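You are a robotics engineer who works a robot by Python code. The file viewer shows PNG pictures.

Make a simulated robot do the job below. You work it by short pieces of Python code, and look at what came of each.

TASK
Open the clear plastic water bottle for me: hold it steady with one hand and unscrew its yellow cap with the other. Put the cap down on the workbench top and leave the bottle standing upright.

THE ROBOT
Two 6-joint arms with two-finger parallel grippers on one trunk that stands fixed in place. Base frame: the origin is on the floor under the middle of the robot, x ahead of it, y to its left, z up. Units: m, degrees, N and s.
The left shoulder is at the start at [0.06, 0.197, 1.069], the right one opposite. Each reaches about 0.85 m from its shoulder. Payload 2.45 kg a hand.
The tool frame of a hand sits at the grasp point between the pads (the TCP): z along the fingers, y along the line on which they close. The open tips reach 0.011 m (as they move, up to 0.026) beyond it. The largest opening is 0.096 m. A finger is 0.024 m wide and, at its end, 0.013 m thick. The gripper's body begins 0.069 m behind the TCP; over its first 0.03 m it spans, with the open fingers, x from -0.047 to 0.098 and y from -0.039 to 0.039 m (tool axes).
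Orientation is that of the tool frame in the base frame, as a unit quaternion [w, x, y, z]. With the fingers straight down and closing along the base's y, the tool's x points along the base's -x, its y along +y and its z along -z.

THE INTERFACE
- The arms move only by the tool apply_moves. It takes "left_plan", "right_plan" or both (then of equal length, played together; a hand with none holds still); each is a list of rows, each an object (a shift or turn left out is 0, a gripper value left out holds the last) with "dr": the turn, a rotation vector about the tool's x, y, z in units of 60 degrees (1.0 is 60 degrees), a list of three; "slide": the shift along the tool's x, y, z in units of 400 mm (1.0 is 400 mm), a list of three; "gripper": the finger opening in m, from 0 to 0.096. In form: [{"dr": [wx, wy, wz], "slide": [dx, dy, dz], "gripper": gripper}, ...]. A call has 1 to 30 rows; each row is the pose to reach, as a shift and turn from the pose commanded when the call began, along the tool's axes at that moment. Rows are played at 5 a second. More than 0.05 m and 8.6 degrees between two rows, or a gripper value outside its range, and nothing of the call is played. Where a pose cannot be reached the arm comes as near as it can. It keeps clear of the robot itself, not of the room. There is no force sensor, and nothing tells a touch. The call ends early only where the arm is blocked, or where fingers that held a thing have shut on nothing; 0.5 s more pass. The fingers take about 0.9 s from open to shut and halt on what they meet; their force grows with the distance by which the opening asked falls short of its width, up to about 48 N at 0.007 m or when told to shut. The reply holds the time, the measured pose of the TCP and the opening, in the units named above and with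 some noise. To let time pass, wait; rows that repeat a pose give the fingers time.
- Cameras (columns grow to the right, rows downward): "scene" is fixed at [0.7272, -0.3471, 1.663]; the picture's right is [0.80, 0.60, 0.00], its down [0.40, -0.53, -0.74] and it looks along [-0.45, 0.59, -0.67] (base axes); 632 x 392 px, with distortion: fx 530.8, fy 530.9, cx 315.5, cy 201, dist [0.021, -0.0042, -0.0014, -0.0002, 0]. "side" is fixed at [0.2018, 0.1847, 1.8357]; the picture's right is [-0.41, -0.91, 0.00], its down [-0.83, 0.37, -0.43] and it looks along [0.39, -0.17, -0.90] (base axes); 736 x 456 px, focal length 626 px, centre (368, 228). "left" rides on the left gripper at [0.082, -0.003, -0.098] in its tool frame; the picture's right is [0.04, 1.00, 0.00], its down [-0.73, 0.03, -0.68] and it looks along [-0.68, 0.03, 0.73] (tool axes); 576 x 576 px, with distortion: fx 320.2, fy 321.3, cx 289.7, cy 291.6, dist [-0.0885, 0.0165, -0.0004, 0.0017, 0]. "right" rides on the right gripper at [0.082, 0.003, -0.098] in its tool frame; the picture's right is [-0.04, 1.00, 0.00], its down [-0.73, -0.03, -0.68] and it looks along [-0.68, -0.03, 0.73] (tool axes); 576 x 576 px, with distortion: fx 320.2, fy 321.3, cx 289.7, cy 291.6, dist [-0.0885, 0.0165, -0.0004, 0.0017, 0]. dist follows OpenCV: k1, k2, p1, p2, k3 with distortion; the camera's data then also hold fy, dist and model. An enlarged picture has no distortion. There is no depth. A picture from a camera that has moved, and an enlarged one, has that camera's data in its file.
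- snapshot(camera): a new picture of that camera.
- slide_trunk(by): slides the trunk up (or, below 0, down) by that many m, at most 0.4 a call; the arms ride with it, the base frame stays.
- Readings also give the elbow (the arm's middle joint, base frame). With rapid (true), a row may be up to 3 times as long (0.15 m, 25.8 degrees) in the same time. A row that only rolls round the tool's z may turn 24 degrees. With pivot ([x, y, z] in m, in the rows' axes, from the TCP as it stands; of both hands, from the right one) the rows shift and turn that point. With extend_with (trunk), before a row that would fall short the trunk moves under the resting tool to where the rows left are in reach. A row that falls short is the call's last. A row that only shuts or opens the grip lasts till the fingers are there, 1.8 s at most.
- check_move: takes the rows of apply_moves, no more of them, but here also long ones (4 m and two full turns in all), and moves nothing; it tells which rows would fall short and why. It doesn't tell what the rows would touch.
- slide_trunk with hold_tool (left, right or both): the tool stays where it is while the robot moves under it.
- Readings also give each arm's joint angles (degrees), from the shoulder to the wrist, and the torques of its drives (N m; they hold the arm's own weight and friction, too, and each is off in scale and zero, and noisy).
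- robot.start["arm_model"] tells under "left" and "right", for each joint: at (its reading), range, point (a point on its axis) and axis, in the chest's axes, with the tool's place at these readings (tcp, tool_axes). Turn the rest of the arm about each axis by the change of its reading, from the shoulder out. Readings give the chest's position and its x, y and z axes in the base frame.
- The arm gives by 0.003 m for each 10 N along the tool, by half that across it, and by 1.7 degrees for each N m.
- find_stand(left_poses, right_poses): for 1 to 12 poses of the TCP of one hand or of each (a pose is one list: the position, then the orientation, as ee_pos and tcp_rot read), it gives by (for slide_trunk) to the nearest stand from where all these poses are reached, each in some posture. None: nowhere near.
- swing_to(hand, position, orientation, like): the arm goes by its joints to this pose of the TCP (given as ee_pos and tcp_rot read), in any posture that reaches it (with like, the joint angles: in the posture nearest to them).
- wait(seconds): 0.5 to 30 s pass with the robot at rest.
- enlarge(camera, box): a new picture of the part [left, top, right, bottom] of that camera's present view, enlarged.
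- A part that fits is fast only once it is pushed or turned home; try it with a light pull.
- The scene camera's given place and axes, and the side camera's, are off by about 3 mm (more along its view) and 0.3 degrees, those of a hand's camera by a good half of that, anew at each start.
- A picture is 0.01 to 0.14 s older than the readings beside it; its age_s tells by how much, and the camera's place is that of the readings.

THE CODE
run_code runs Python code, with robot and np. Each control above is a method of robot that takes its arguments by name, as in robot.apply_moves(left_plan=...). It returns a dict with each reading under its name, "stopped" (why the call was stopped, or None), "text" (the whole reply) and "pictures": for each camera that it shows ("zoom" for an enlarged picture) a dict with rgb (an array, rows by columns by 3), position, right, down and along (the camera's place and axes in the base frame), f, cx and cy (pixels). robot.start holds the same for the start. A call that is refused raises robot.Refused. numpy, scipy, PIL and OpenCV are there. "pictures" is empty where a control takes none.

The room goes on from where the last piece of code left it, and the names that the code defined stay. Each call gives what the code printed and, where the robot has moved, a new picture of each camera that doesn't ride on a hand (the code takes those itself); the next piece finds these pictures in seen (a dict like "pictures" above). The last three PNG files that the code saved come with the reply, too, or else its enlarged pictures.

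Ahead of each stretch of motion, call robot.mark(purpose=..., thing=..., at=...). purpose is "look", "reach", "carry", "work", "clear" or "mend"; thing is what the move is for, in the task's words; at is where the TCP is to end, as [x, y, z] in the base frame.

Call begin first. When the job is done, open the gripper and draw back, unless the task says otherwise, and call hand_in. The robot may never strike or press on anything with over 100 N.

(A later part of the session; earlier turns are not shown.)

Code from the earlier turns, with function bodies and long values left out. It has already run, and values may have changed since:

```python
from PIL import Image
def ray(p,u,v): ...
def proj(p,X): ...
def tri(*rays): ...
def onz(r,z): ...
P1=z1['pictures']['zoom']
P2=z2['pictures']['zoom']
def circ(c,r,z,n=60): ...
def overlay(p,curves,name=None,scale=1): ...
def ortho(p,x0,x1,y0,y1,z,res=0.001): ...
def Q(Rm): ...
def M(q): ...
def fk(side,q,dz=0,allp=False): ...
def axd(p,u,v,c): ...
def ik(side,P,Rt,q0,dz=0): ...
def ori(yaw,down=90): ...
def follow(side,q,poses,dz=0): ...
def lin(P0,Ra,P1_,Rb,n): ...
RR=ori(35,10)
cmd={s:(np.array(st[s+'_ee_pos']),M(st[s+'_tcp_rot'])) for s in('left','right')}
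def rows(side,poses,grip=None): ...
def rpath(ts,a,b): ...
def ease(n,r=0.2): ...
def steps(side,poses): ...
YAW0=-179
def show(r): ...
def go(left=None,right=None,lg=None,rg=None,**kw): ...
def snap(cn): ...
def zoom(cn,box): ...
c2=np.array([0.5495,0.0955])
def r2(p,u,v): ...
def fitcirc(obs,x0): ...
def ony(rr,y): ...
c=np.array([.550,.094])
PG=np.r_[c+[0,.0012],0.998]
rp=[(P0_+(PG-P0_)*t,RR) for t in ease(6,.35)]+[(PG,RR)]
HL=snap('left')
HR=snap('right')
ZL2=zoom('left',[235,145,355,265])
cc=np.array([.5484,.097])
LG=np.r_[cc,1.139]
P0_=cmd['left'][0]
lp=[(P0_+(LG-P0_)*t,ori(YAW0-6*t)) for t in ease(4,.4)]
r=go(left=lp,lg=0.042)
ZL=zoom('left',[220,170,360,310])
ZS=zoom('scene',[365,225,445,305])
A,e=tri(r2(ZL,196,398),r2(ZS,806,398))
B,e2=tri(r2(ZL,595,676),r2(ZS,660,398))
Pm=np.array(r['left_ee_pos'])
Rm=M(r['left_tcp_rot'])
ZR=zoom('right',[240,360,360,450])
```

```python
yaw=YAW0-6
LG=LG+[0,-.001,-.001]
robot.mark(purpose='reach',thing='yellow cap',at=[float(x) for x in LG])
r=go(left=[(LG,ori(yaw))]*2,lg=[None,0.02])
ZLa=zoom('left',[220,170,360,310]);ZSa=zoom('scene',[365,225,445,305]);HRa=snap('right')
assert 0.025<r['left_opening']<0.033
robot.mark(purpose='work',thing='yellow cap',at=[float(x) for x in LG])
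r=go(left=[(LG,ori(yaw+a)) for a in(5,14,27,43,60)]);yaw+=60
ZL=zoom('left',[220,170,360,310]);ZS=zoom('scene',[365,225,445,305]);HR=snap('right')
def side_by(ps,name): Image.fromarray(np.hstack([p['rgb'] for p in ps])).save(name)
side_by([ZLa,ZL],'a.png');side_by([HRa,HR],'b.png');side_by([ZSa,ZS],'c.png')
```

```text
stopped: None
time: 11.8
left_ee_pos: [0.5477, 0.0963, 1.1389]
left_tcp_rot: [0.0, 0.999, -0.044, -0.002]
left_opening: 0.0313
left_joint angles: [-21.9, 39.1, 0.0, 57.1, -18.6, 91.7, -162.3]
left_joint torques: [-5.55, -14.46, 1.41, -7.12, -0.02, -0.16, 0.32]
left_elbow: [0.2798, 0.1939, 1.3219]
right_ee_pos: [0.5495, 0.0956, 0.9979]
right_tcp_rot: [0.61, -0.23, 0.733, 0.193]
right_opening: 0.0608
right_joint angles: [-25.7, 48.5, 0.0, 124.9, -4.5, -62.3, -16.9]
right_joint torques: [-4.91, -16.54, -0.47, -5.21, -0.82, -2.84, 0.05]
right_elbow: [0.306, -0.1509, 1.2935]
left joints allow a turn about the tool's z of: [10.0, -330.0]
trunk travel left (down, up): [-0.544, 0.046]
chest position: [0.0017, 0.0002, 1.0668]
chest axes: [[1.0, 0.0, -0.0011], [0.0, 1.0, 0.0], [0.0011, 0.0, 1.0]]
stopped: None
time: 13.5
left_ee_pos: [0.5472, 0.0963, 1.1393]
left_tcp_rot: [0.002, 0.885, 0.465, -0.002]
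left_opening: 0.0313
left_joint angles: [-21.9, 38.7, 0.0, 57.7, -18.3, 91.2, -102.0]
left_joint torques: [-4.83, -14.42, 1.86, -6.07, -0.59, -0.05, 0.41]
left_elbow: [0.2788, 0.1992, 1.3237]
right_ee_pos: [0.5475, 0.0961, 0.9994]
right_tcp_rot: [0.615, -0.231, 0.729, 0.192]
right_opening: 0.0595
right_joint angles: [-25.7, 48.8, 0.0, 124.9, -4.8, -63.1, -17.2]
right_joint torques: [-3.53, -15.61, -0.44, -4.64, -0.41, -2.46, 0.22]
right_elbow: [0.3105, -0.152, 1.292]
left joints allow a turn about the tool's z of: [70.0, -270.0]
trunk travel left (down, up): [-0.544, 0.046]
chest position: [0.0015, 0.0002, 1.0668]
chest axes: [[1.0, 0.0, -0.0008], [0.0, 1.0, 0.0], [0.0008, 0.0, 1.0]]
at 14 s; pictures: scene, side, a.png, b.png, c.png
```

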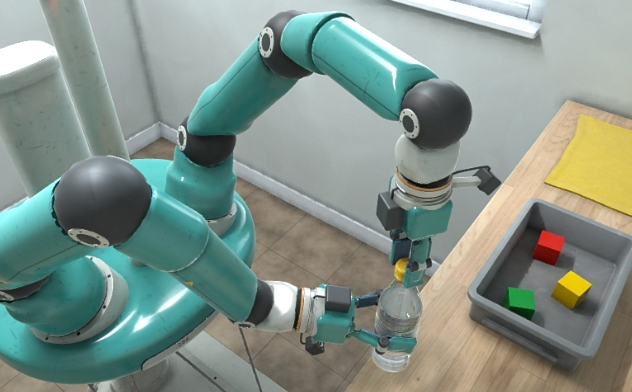

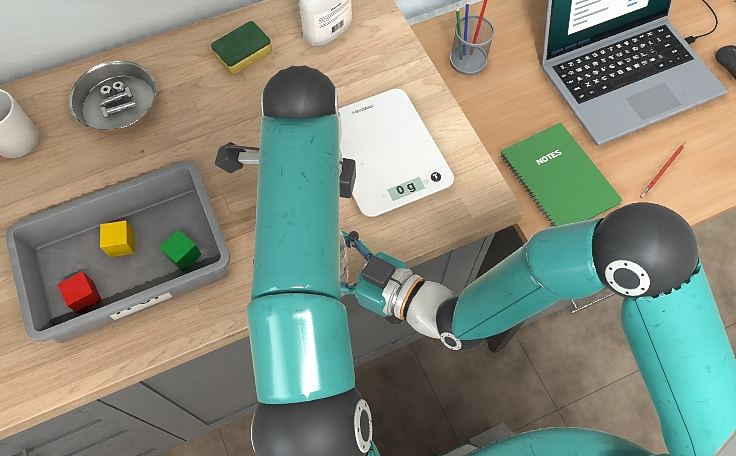

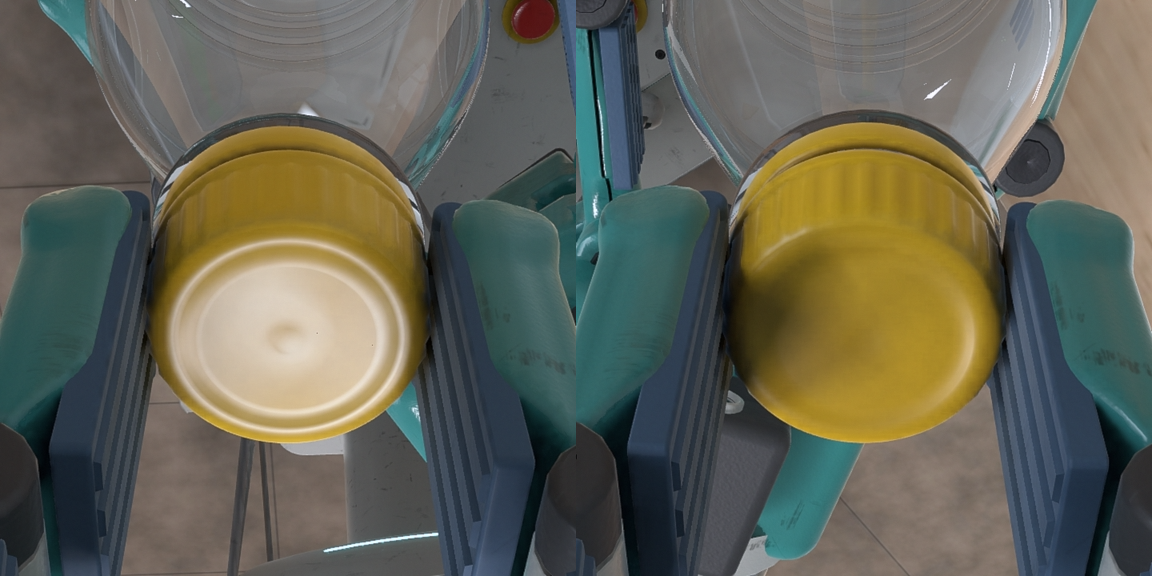

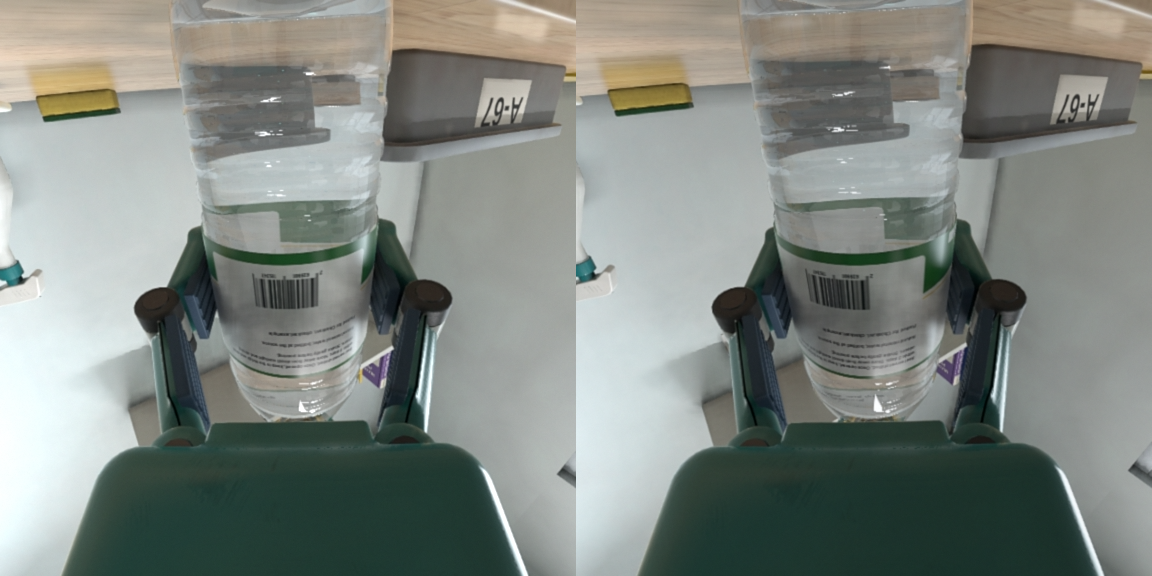

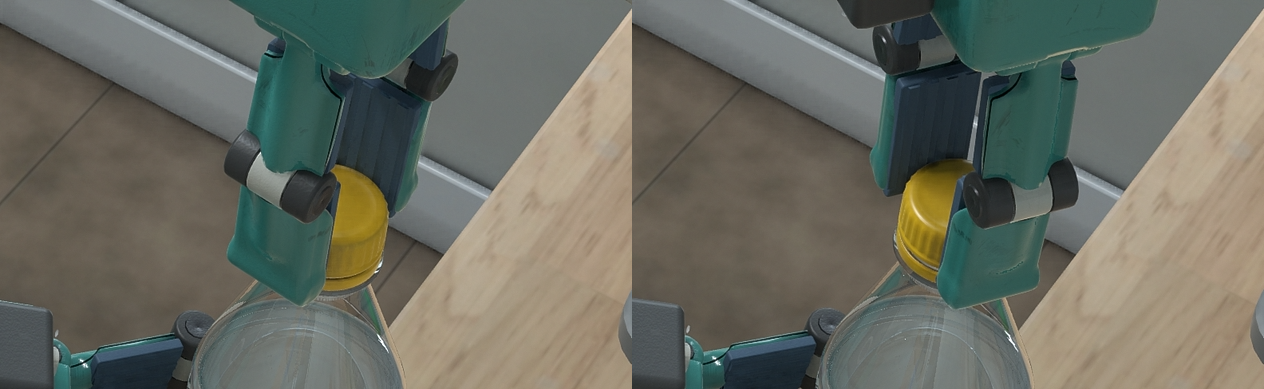

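```python
def rollrows(angles): return [{'dr':[0,0,-float(a)/60],'slide':[0,0,0]} for a in angles]
ang=262*ease(16,.15);print(np.diff(np.r_[0,ang]).max())
ck=robot.check_move(left_plan=rollrows(ang))['text'];print(ck)
assert 'every row' in ck
ZLa,ZSa,HRa=ZL,ZS,HR
robot.mark(purpose='work',thing='yellow cap',at=[float(x) for x in LG])
r=robot.apply_moves(left_plan=rollrows(ang));show(r);yaw+=262;cmd['left']=(LG,ori(yaw))
ZL=zoom('left',[220,170,360,310]);ZS=zoom('scene',[365,225,445,305]);HR=snap('right')
side_by([ZLa,ZL],'a.png');side_by([HRa,HR],'b.png');side_by([ZSa,ZS],'c.png')
```

```text
18.36537850437594
every row is in reach
stopped: None
time: 17.1
left_ee_pos: [0.5476, 0.0961, 1.1422]
left_tcp_rot: [-0.001, 0.931, -0.366, 0.001]
left_opening: 0.0313
left_joint angles: [-22.1, 38.8, 0.0, 57.3, -18.7, 91.6, 159.9]
left_joint torques: [-4.09, -11.07, 1.54, -4.69, 0.34, -0.44, 0.39]
left_elbow: [0.279, 0.1935, 1.3276]
right_ee_pos: [0.5487, 0.0972, 0.9994]
right_tcp_rot: [0.614, -0.229, 0.73, 0.194]
right_opening: 0.0595
right_joint angles: [-25.5, 48.6, 0.0, 124.9, -5.1, -62.7, -16.7]
right_joint torques: [-4.67, -15.47, -0.54, -4.54, -0.69, -2.39, -0.04]
right_elbow: [0.3079, -0.1514, 1.291]
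left joints allow a turn about the tool's z of: [330.0, -10.0]
trunk travel left (down, up): [-0.544, 0.046]
chest position: [0.0004, 0.001, 1.0667]
chest axes: [[1.0, 0.0, -0.0004], [0.0, 1.0, -0.0001], [0.0004, 0.0001, 1.0]]
at 17 s; pictures: scene, side, a.png, b.png, c.png
```

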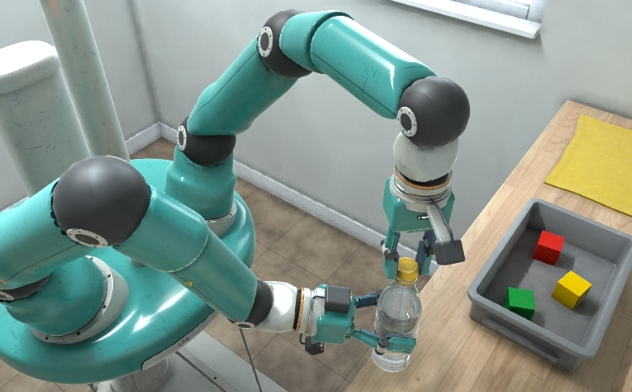

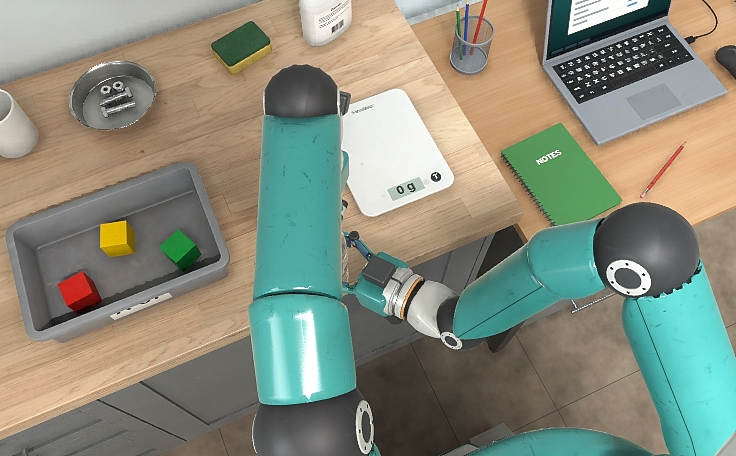

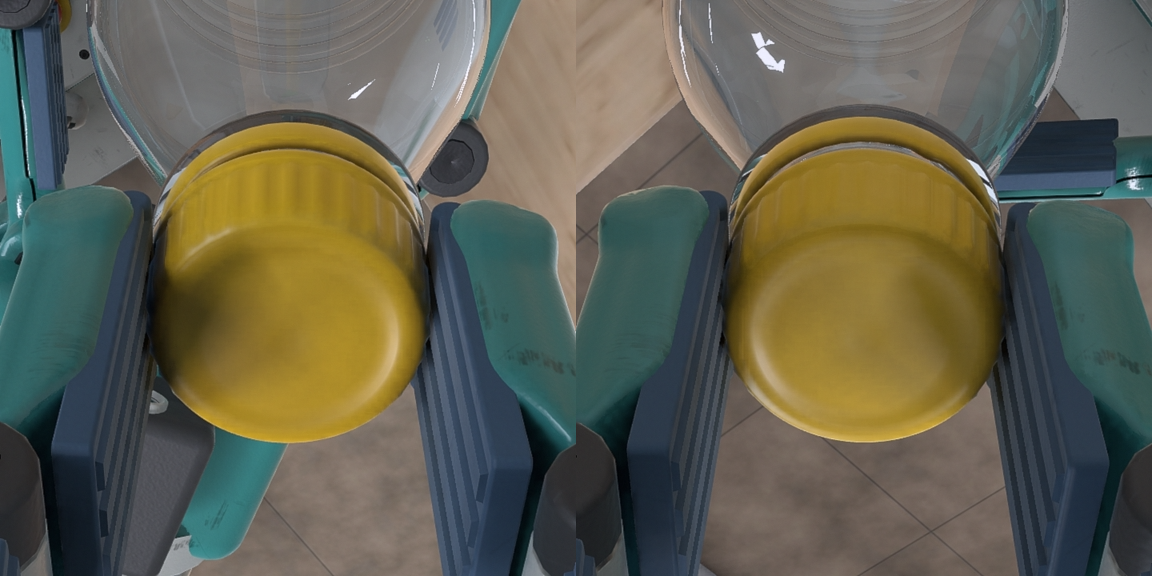

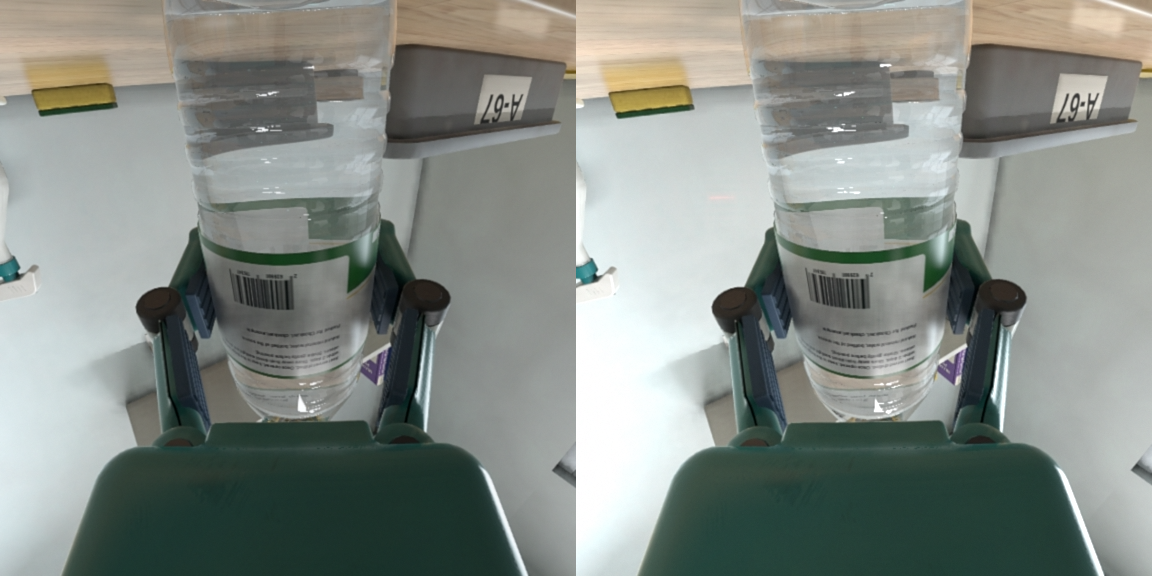

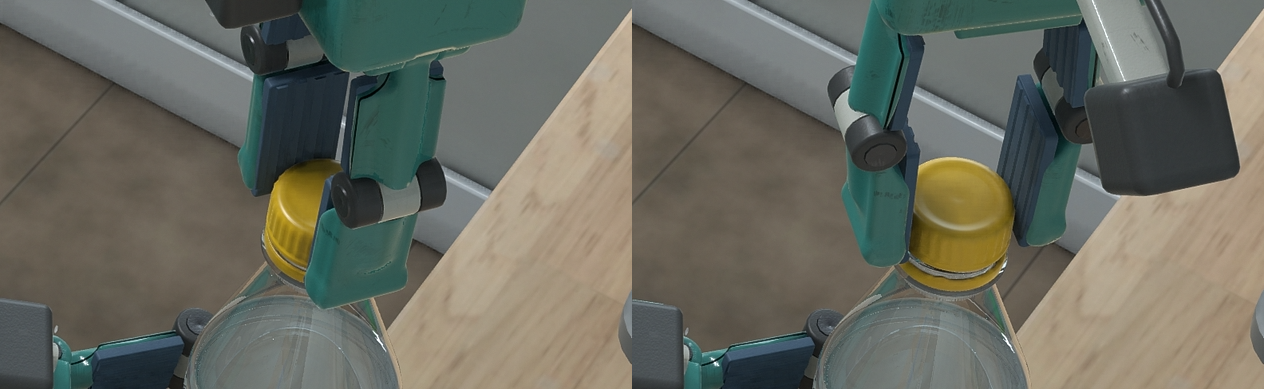

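```python
ZLa,ZSa,HRa=ZL,ZS,HR
robot.mark(purpose='work',thing='yellow cap',at=[float(x) for x in LG+[0,0,.007]])
r=go(left=[(LG+[0,0,.0035],ori(yaw+3)),(LG+[0,0,.007],ori(yaw+6))]);yaw+=6
ZL=zoom('left',[220,170,360,310]);ZS=zoom('scene',[365,225,445,305]);HR=snap('right')
side_by([ZLa,ZL],'a.png');side_by([HRa,HR],'b.png');side_by([ZSa,ZS],'c.png')
```

```text
stopped: None
time: 18.0
left_ee_pos: [0.5496, 0.096, 1.1459]
left_tcp_rot: [0.002, 0.948, -0.318, -0.002]
left_opening: 0.0313
left_joint angles: [-22.1, 39.5, 0.0, 55.1, -18.3, 93.3, 165.3]
left_joint torques: [-5.85, -14.59, 1.24, -6.67, 0.1, -0.11, 0.36]
left_elbow: [0.2816, 0.1919, 1.3195]
right_ee_pos: [0.5488, 0.0969, 0.9994]
right_tcp_rot: [0.614, -0.229, 0.73, 0.194]
right_opening: 0.0595
right_joint angles: [-25.5, 48.6, 0.0, 125.0, -4.9, -62.8, -16.8]
right_joint torques: [-4.25, -15.26, -0.4, -4.58, -0.65, -2.27, 0.05]
right_elbow: [0.3079, -0.1514, 1.291]
left joints allow a turn about the tool's z of: [330.0, 0.0]
trunk travel left (down, up): [-0.544, 0.046]
chest position: [0.0009, 0.001, 1.0667]
chest axes: [[1.0, 0.0, -0.0009], [0.0, 1.0, -0.0001], [0.0009, 0.0001, 1.0]]
at 18 s; pictures: scene, side, a.png, b.png, c.png
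```

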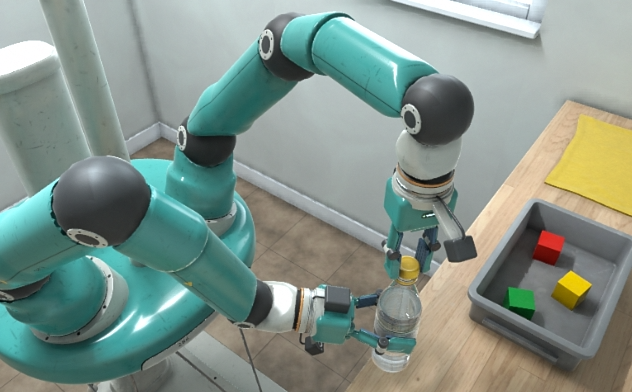

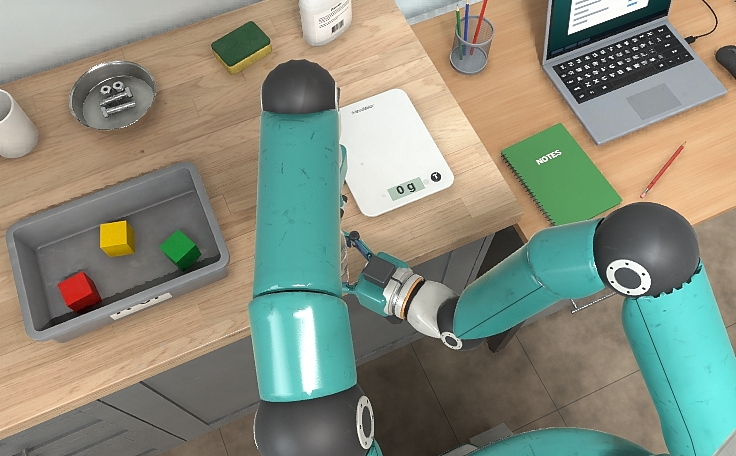

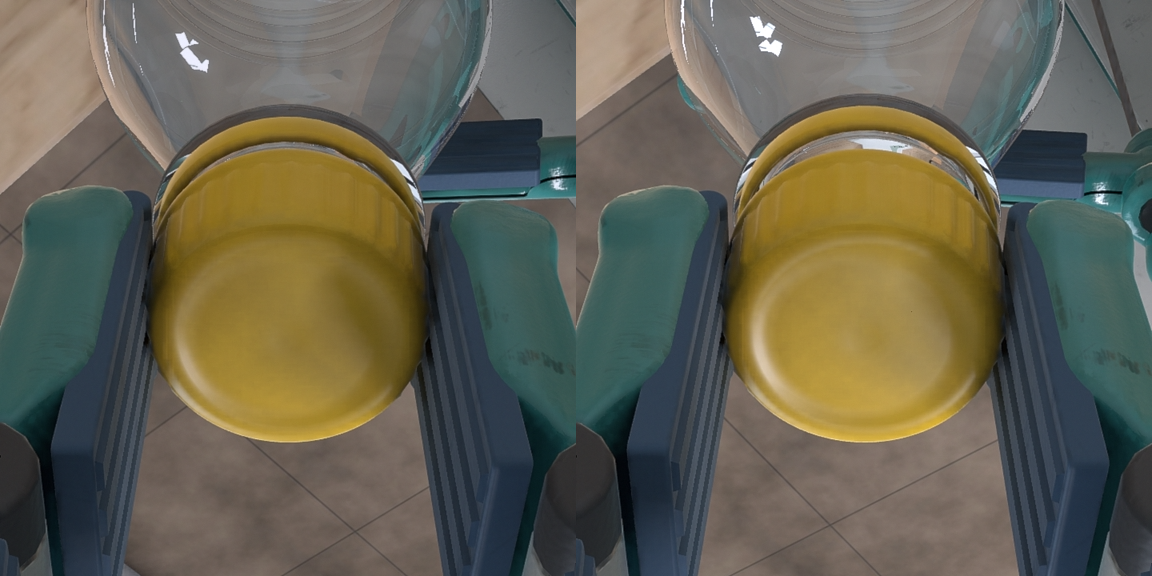

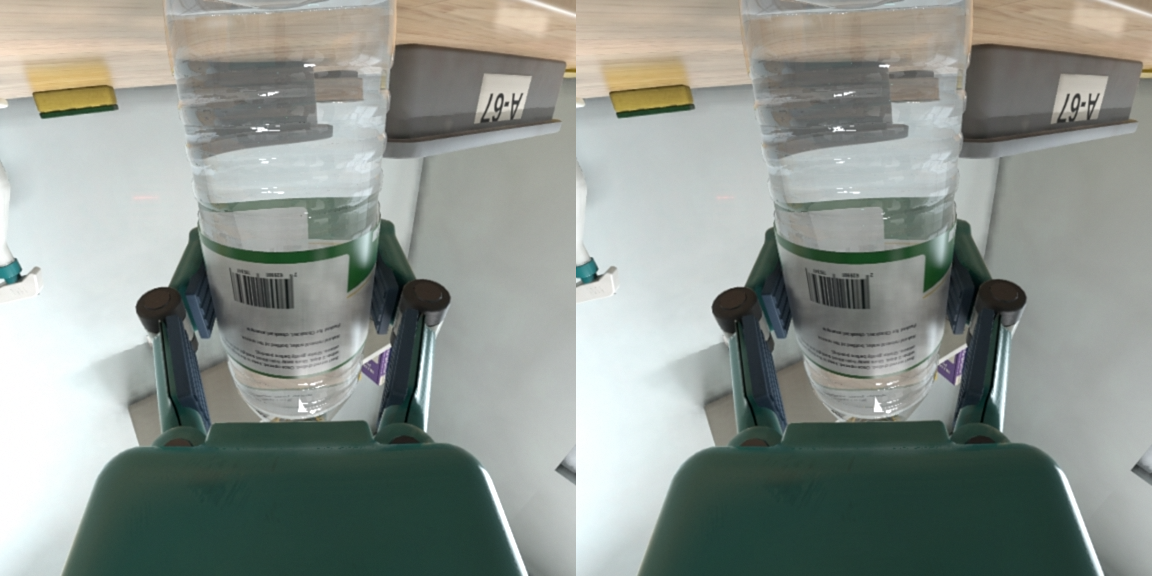

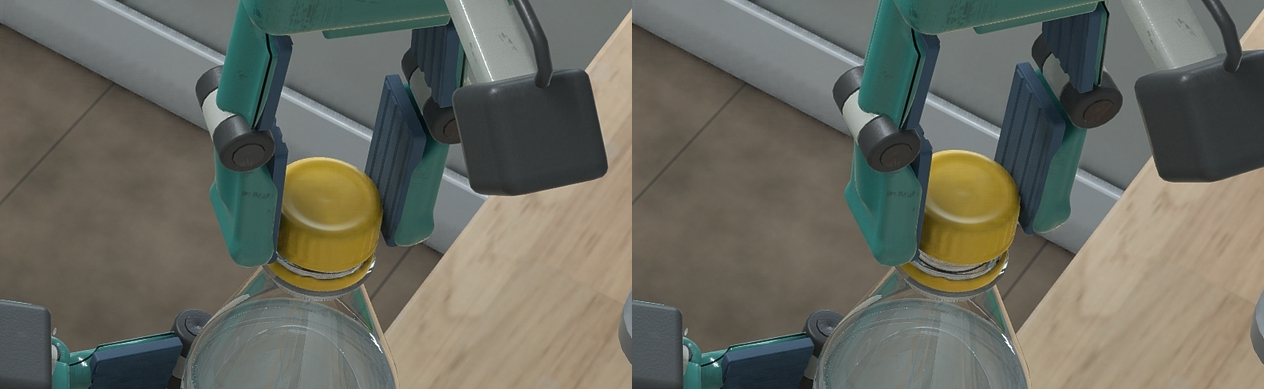

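```python
Sn=snap('scene');Dn=snap('side');HL=snap('left')
T1=zoom('scene',[440,260,620,390]);T2=zoom('side',[100,210,280,370]);T3=zoom('right',[370,0,576,180])
for p,n in[(T1,'a'),(T2,'b'),(T3,'c')]:
    overlay(p,[circ([.568,.24],.016,.908),np.array([[.61,.5,.98],[.61,.22,.98],[.8,.22,.98]])],n+'.png')
```

```text
at 18 s; pictures: a.png, b.png, c.png
```

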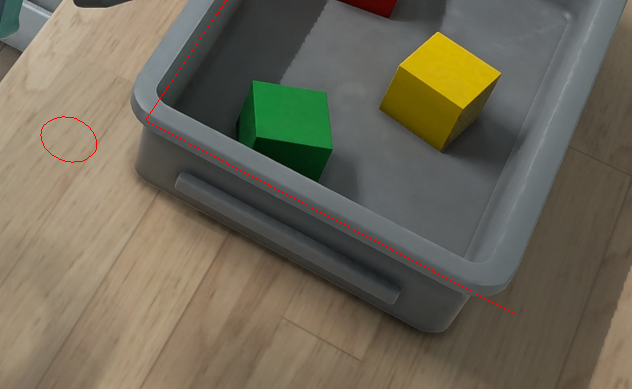

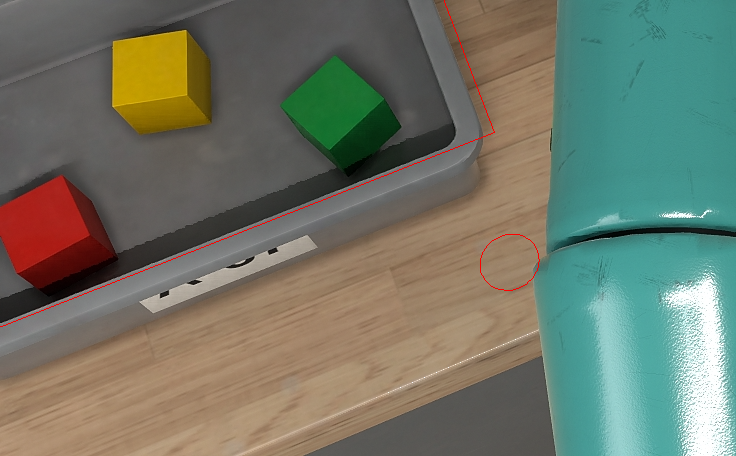

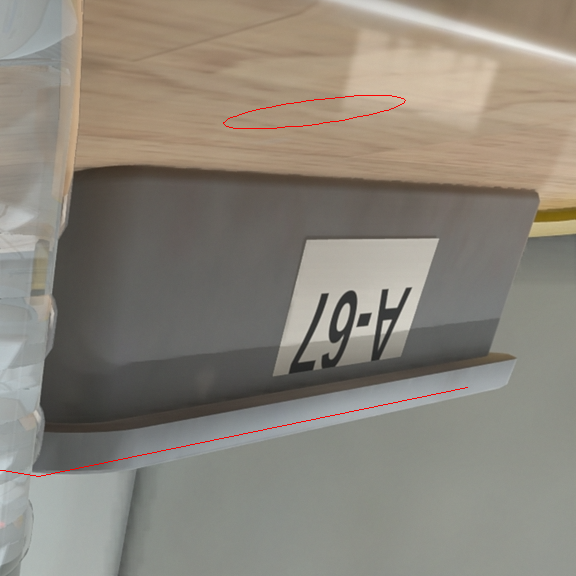

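```python
def onx(rr,x): o,d=rr;return o+d*(x-o[0])/d[0]
print('edge',[onx(ray(T3,450,28),x) for x in(.523,.526,.529)],T3['position'])
print('label',tri(ray(T3,306,239),ray(T2,318,247)),tri(ray(T3,439,238),ray(T2,152,312)))
print('tray foot',onx(ray(T3,315,176),.612))
from scipy.interpolate import PchipInterpolator
def spline(pts,ts):
    pts=np.array(pts);s=np.r_[0,np.cumsum(np.linalg.norm(np.diff(pts,axis=0),axis=1))];s/=s[-1]
    return PchipInterpolator(s,pts)(ts)
PL=np.array([.566,.24]);P0_=cmd['left'][0]
way=[P0_,P0_+[0,0,.018],[.551,.125,1.172],[.56,.195,1.158],[.565,.235,1.10],[*PL,1.03],[*PL,.945]]
N=25;ts=ease(N,.3);pos=spline(way,ts)
yw=np.r_[[yaw]*2,yaw*(1-ease(19,.1)),[0]*4]
lp=[(p,ori(a)) for p,a in zip(pos,yw)]
for (p,Rm),a in zip(lp,yw):
    cam=p+Rm@[.09,0,-.069];print(p,round(a),'cam-bottle',round(float(np.linalg.norm(cam[:2]-cc)),3),round(cam[2],3))
print(steps('left',lp));print(robot.check_move(left_plan=rows('left',lp))['text'])
o=follow('left',r['left_joint angles'],lp);print(o[-1],fk('left',o[-1][:7],allp=True)[2][3:])
```

```text
edge [array([0.523 , 0.1877, 0.909 ]), array([0.526 , 0.1944, 0.9078]), array([0.529 , 0.2011, 0.9066])] [0.4551 0.0352 0.9362]
label (array([0.6102, 0.3302, 0.9261]), [0.00040995392131372026, 0.0004099539213136363]) (array([0.6102, 0.4205, 0.9262]), [0.0009342302468059759, 0.0009342302468060437])
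tray foot [0.612  0.3305 0.9106]
[0.5484 0.096  1.1498] 143 cam-bottle 0.091 1.219
[0.5484 0.096  1.1569] 143 cam-bottle 0.091 1.226
[0.5484 0.096  1.1633] 140 cam-bottle 0.091 1.232
[0.549  0.1028 1.168 ] 132 cam-bottle 0.086 1.237
[0.5504 0.1188 1.1716] 124 cam-bottle 0.074 1.241
[0.5521 0.135  1.1716] 116 cam-bottle 0.061 1.241
[0.5544 0.1534 1.1695] 108 cam-bottle 0.045 1.238
[0.5569 0.1717 1.1657] 100 cam-bottle 0.028 1.235
[0.5591 0.188  1.1608] 92 cam-bottle 0.013 1.23
[0.5608 0.2013 1.1543] 84 cam-bottle 0.015 1.223
[0.5624 0.2142 1.1421] 75 cam-bottle 0.031 1.211
[0.5637 0.2254 1.1258] 67 cam-bottle 0.049 1.195
[0.5647 0.2331 1.1084] 59 cam-bottle 0.066 1.177
[0.5652 0.2361 1.0919] 51 cam-bottle 0.08 1.161
[0.5656 0.2379 1.0746] 43 cam-bottle 0.093 1.144
[0.5658 0.2392 1.0566] 35 cam-bottle 0.107 1.126
[0.566  0.2399 1.0384] 27 cam-bottle 0.12 1.107
[0.566  0.24   1.0207] 19 cam-bottle 0.133 1.09
[0.566  0.24   1.0032] 11 cam-bottle 0.145 1.072
[0.566  0.24   0.9876] 3 cam-bottle 0.156 1.057
[0.566  0.24   0.9744] 0 cam-bottle 0.16 1.043
[0.566  0.24   0.9635] 0 cam-bottle 0.16 1.032
[0.566 0.24  0.955] 0 cam-bottle 0.16 1.024
[0.566  0.24   0.9488] 0 cam-bottle 0.16 1.018
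[0.566 0.24  0.945] 0 cam-bottle 0.16 1.014
(np.float64(0.01981932142779822), np.float64(8.112439546724561))
every row is in reach
[  0.7998  41.0048   0.      81.3462 -23.4355  59.5653  11.5323   0.    ] [array([0.3061, 0.2787, 1.283 ]), array([0.4021, 0.2735, 1.2648]), array([0.566 , 0.2401, 1.1666]), array([0.566 , 0.24  , 1.0966])]
at 18 s; pictures: scene, side
```

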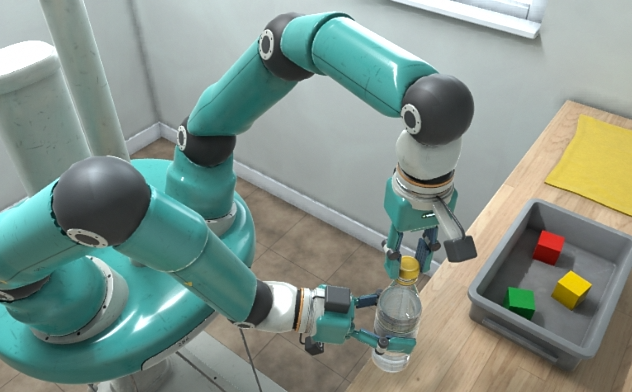

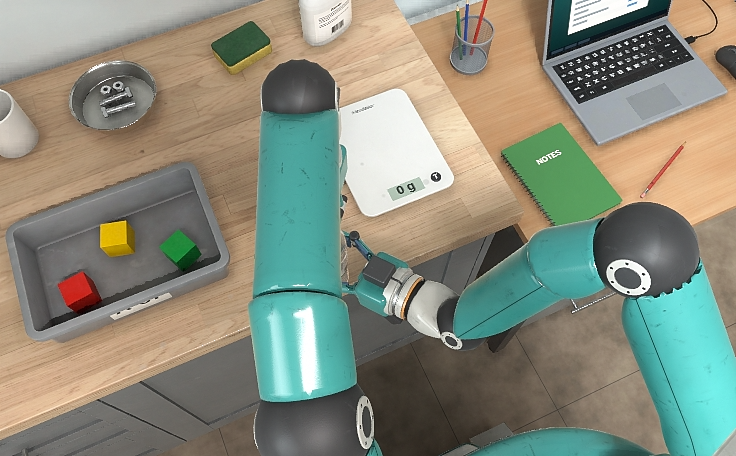

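```python
robot.mark(purpose='carry',thing='yellow cap',at=[.566,.24,.933])
r=go(left=lp)
T3=zoom('right',[390,0,560,130]);HL=snap('left');T1=zoom('scene',[400,230,540,350])
overlay(T3,[circ(PL,.0157,.909)],'a.png',2);overlay(HL,[],'b.png');overlay(T1,[],'c.png')
```

```text
stopped: None
time: 23.6
left_ee_pos: [0.5644, 0.2396, 0.9474]
left_tcp_rot: [-0.002, 0.0, 1.0, 0.0]
left_opening: 0.0313
left_joint angles: [0.5, 40.5, 0.0, 81.6, -23.5, 60.0, 11.7]
left_joint torques: [-6.28, -15.7, 1.66, -6.28, 0.15, 0.08, 0.37]
left_elbow: [0.3021, 0.2771, 1.2843]
right_ee_pos: [0.5487, 0.0968, 0.9993]
right_tcp_rot: [0.614, -0.229, 0.73, 0.193]
right_opening: 0.0595
right_joint angles: [-25.6, 48.6, 0.0, 125.0, -4.9, -62.9, -16.9]
right_joint torques: [-4.26, -15.09, -0.5, -4.64, -0.49, -2.19, 0.09]
right_elbow: [0.3079, -0.1514, 1.291]
left joints allow a turn about the tool's z of: [180.0, -160.0]
trunk travel left (down, up): [-0.544, 0.046]
chest position: [0.0008, 0.0009, 1.0667]
chest axes: [[1.0, 0.0, -0.0009], [0.0, 1.0, 0.0], [0.0009, 0.0, 1.0]]
at 24 s; pictures: scene, side, a.png, b.png, c.png
```

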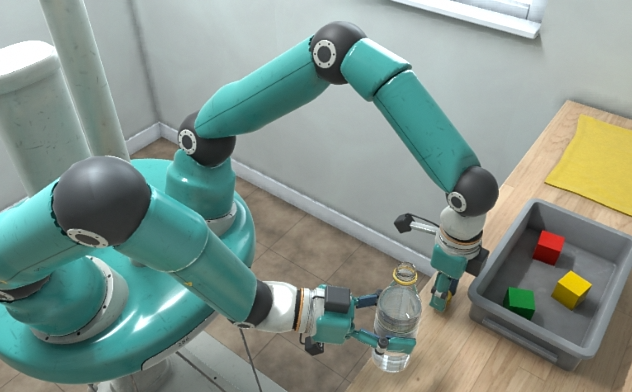

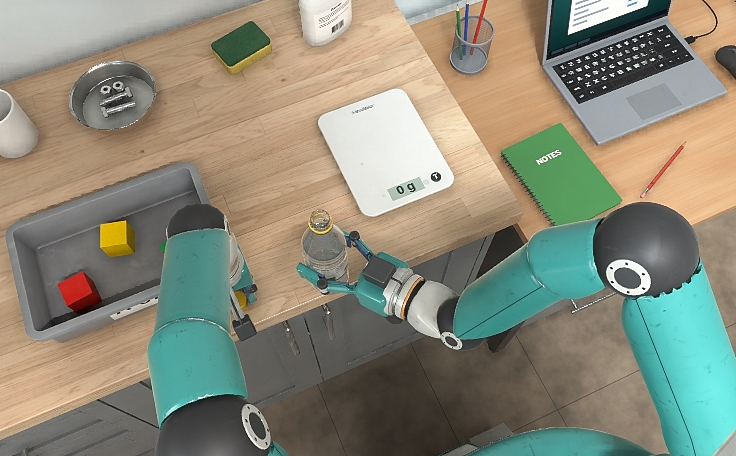

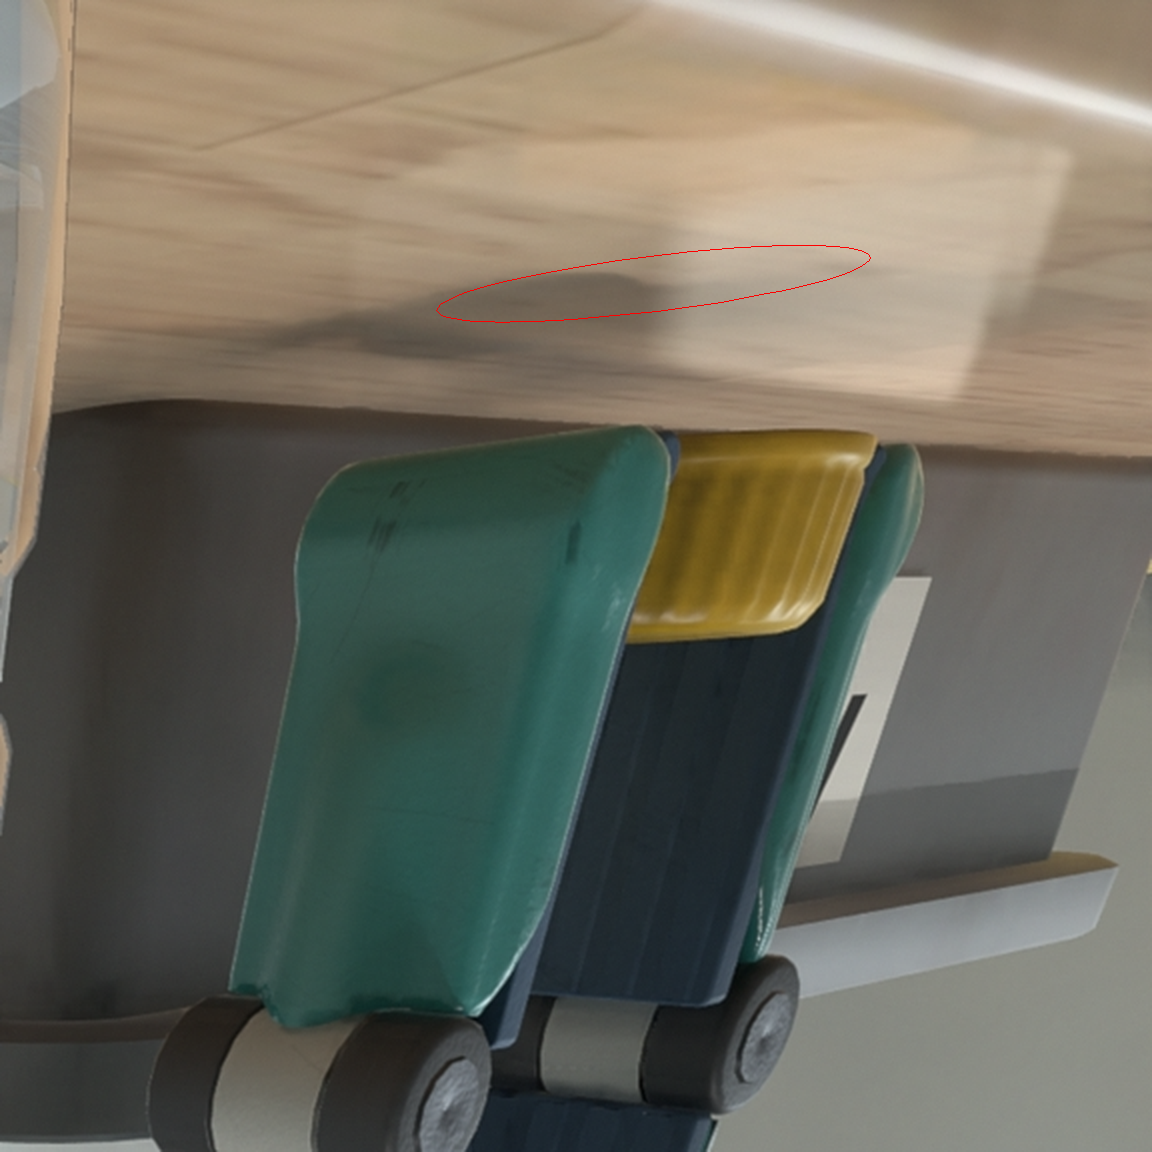

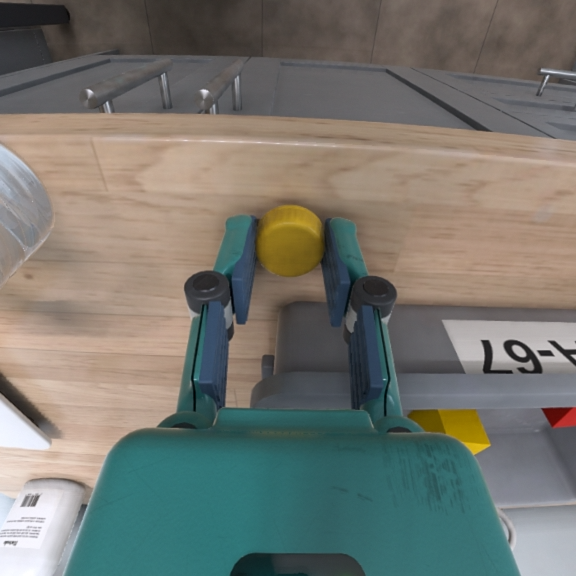

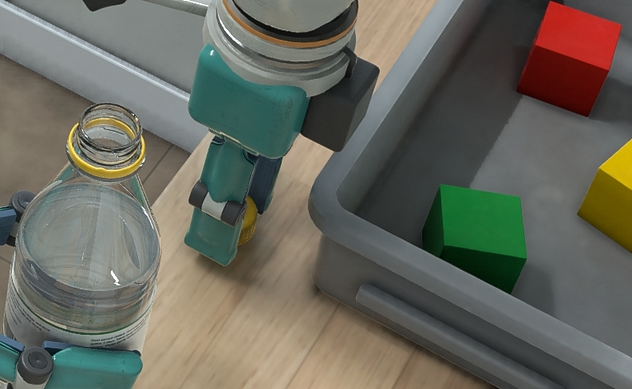

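```python
robot.mark(purpose='carry',thing='yellow cap',at=[.566,.24,.932])
r=go(left=[(np.r_[PL,z],ori(0)) for z in(.9395,.935,.932)])
T3=zoom('right',[390,0,560,130]);overlay(T3,[],'a.png',2)
```

```text
stopped: None
time: 24.3
left_ee_pos: [0.5642, 0.24, 0.9362]
left_tcp_rot: [-0.001, 0.001, 1.0, 0.0]
left_opening: 0.0313
left_joint angles: [1.0, 41.3, 0.0, 82.4, -23.8, 58.4, 11.8]
left_joint torques: [-5.26, -12.95, 1.58, -5.32, 0.12, -0.34, 0.35]
left_elbow: [0.3075, 0.28, 1.283]
right_ee_pos: [0.5483, 0.0968, 0.9993]
right_tcp_rot: [0.614, -0.229, 0.731, 0.192]
right_opening: 0.0595
right_joint angles: [-25.5, 48.7, 0.0, 125.0, -4.9, -62.9, -17.0]
right_joint torques: [-4.34, -15.74, -0.57, -4.81, -0.59, -2.27, 0.13]
right_elbow: [0.3079, -0.1514, 1.291]
left joints allow a turn about the tool's z of: [180.0, -160.0]
trunk travel left (down, up): [-0.544, 0.046]
chest position: [0.0003, 0.0009, 1.0668]
chest axes: [[1.0, 0.0, -0.0003], [0.0, 1.0, 0.0], [0.0003, 0.0, 1.0]]
at 24 s; pictures: scene, side, a.png
```

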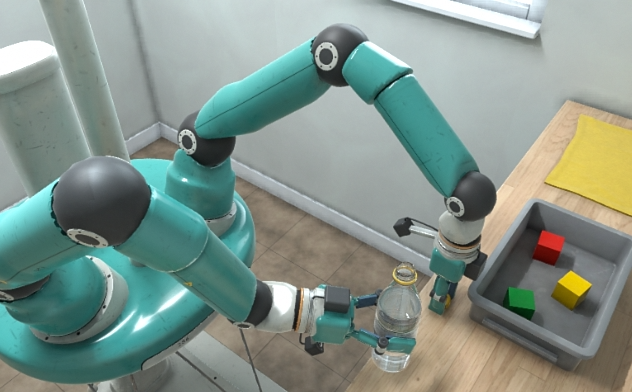

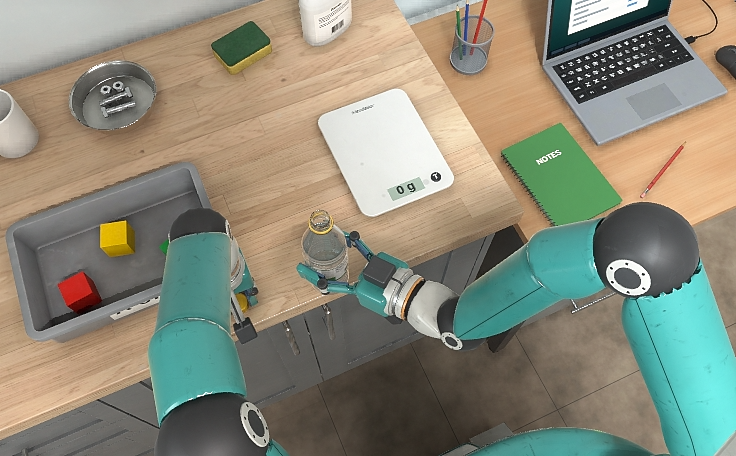

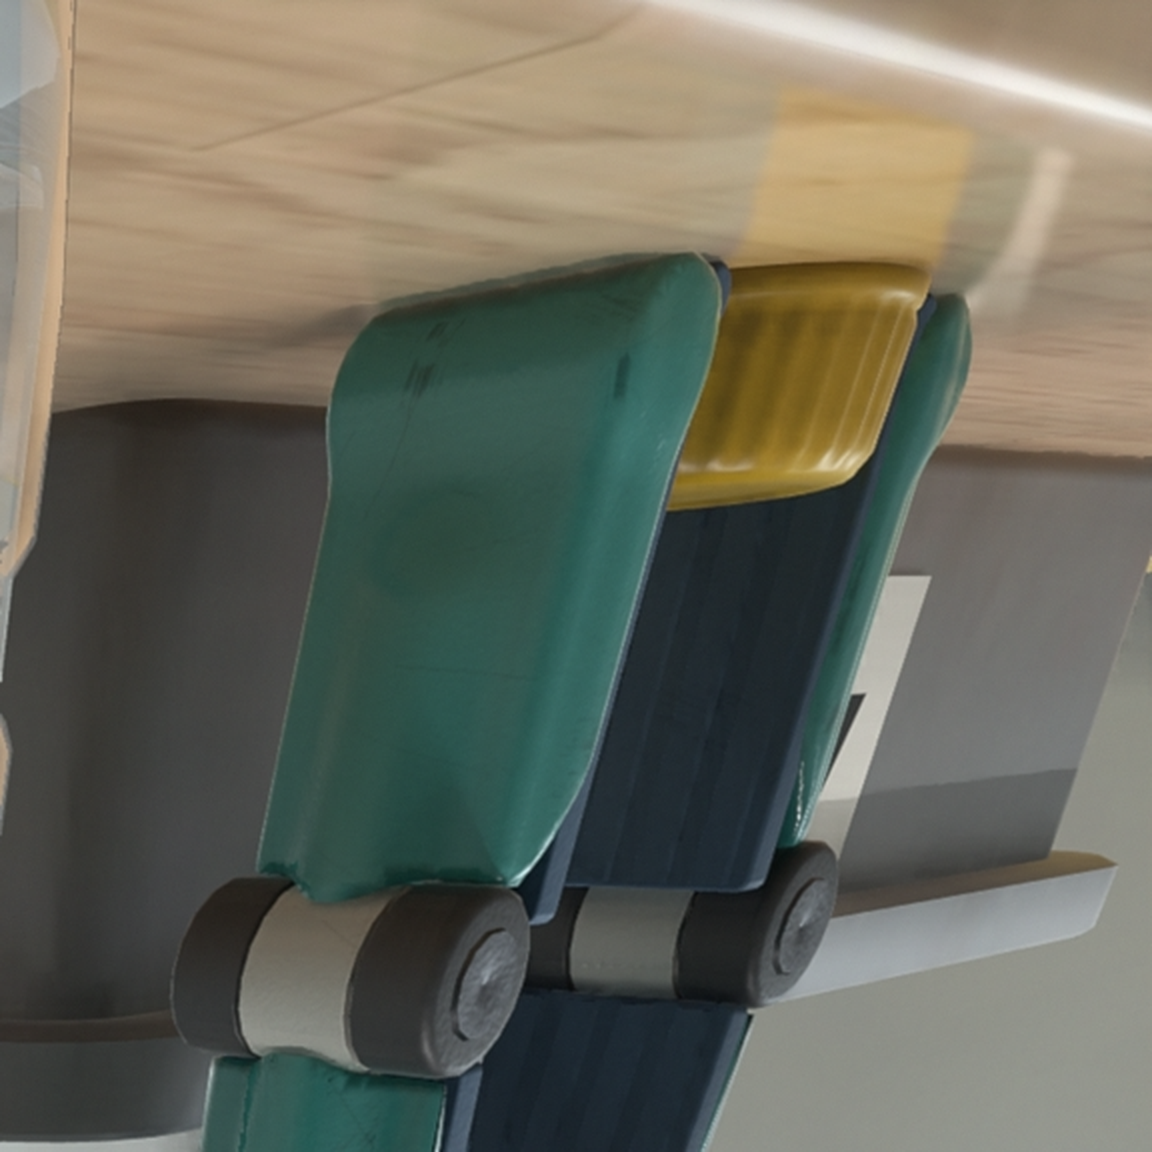

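```python
A1=zoom('scene',[330,245,470,385]);A2=zoom('side',[270,190,380,300]);A3=zoom('left',[0,110,200,310])
side_by([P1,A1],'a.png');side_by([P2,A2],'b.png');overlay(A3,[],'c.png')
```

```text
at 24 s; pictures: a.png, b.png, c.png
```

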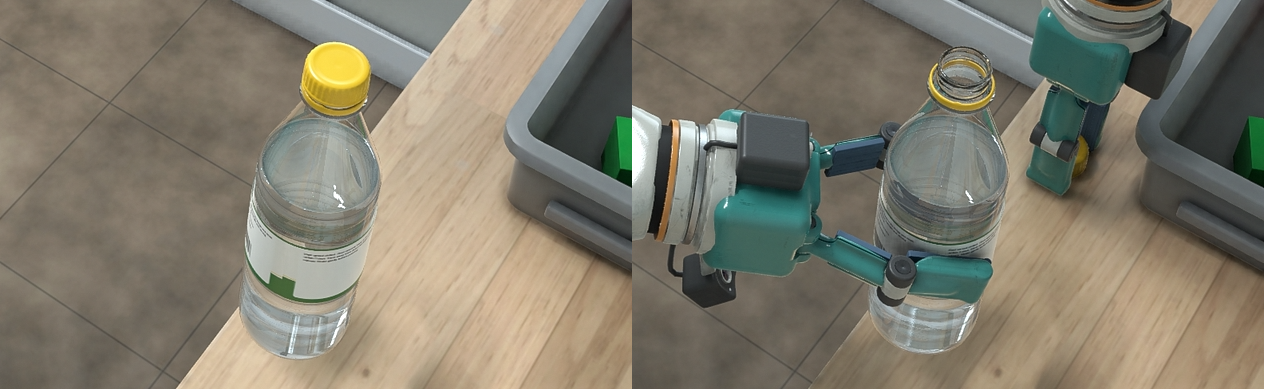

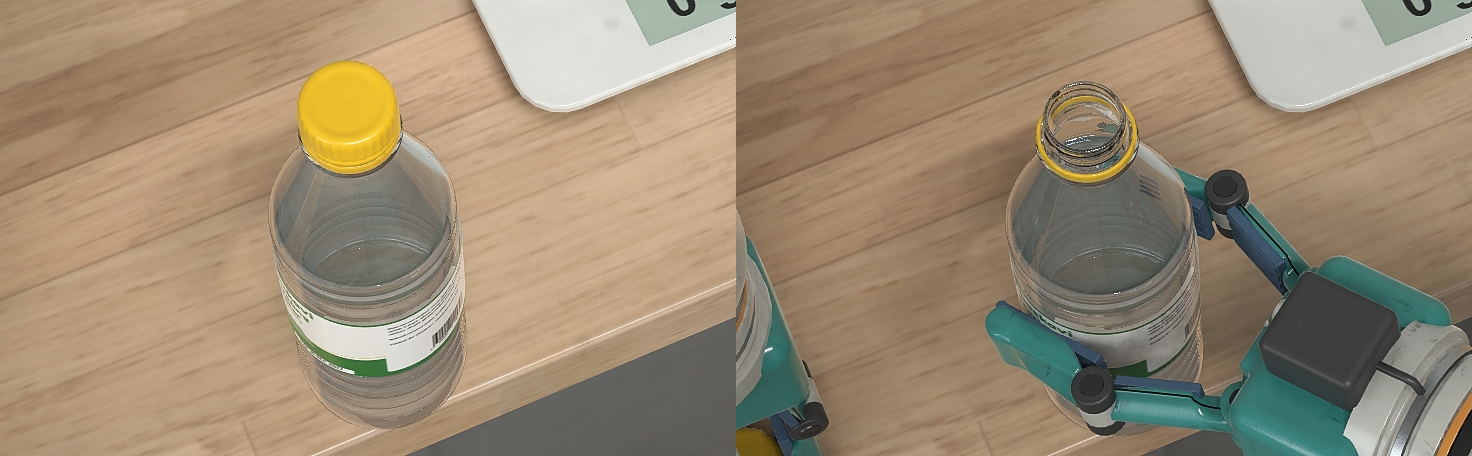

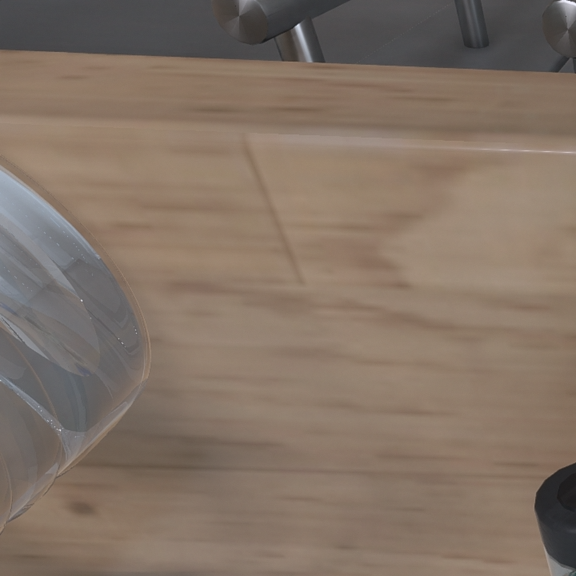

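```python
N=10;ts=ease(N,.35)
Pl=cmd['left'][0];Pr=cmd['right'][0]
lpos=spline([Pl,Pl+[0,0,.05],[.53,.27,1.09]],ts)
rpos=spline([Pr,Pr-.035*RR[:,2],Pr-.07*RR[:,2],[.468,.005,1.025]],ts)
lp=[cmd['left']]*2+[(p,ori(0)) for p in lpos];rp=[cmd['right']]*2+[(p,RR) for p in rpos]
print(rpos,follow('right',r['right_joint angles'],rp)[:,3],steps('left',lp),steps('right',rp))
ck=robot.check_move(left_plan=rows('left',lp),right_plan=rows('right',rp))['text'];print(ck)
assert 'every row' in ck
robot.mark(purpose='clear',thing='yellow cap and clear plastic water bottle',at=[.468,.005,1.025])
r=go(left=lp,right=rp,lg=[.04,.06]+[None]*N,rg=[.068,.096]+[None]*N)
A1=zoom('scene',[330,245,480,385]);A2=zoom('side',[210,190,380,330]);HR=snap('right')
overlay(A1,[],'a.png');overlay(A2,[],'b.png');Image.fromarray(HR['rgb'][::-1,::-1]).save('c.png')
```

```text
[[0.5459 0.0923 0.9989]
 [0.5379 0.0867 1.0006]
 [0.5258 0.0783 1.0032]
 [0.5113 0.0688 1.0061]
 [0.4972 0.0592 1.0091]
 [0.487  0.0474 1.0126]
 [0.4782 0.0335 1.0167]
 [0.4722 0.02   1.0207]
 [0.4692 0.0102 1.0235]
 [0.468  0.005  1.025 ]] [124.277  124.277  125.4043 127.6044 130.8384 134.5955 138.2366 141.2927 144.1851 146.4378 147.     147.    ] (np.float64(0.02309752435303281), np.float64(0.0)) (np.float64(0.01755353977293459), np.float64(0.0))
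right hand would fall short: row 11, 12 (row 11: joint 3 at its end (1 is at the shoulder); short by 0.011 m and 0.0 degrees; the last pose is in reach with the trunk moved by -0.1 m; with extend_with the robot looks for a place from which the rows are in reach)
Traceback (most recent call last):
  File "code26", line 9, in <module>
    assert 'every row' in ck
           ^^^^^^^^^^^^^^^^^
AssertionError
at 24 s; pictures: scene, side
```

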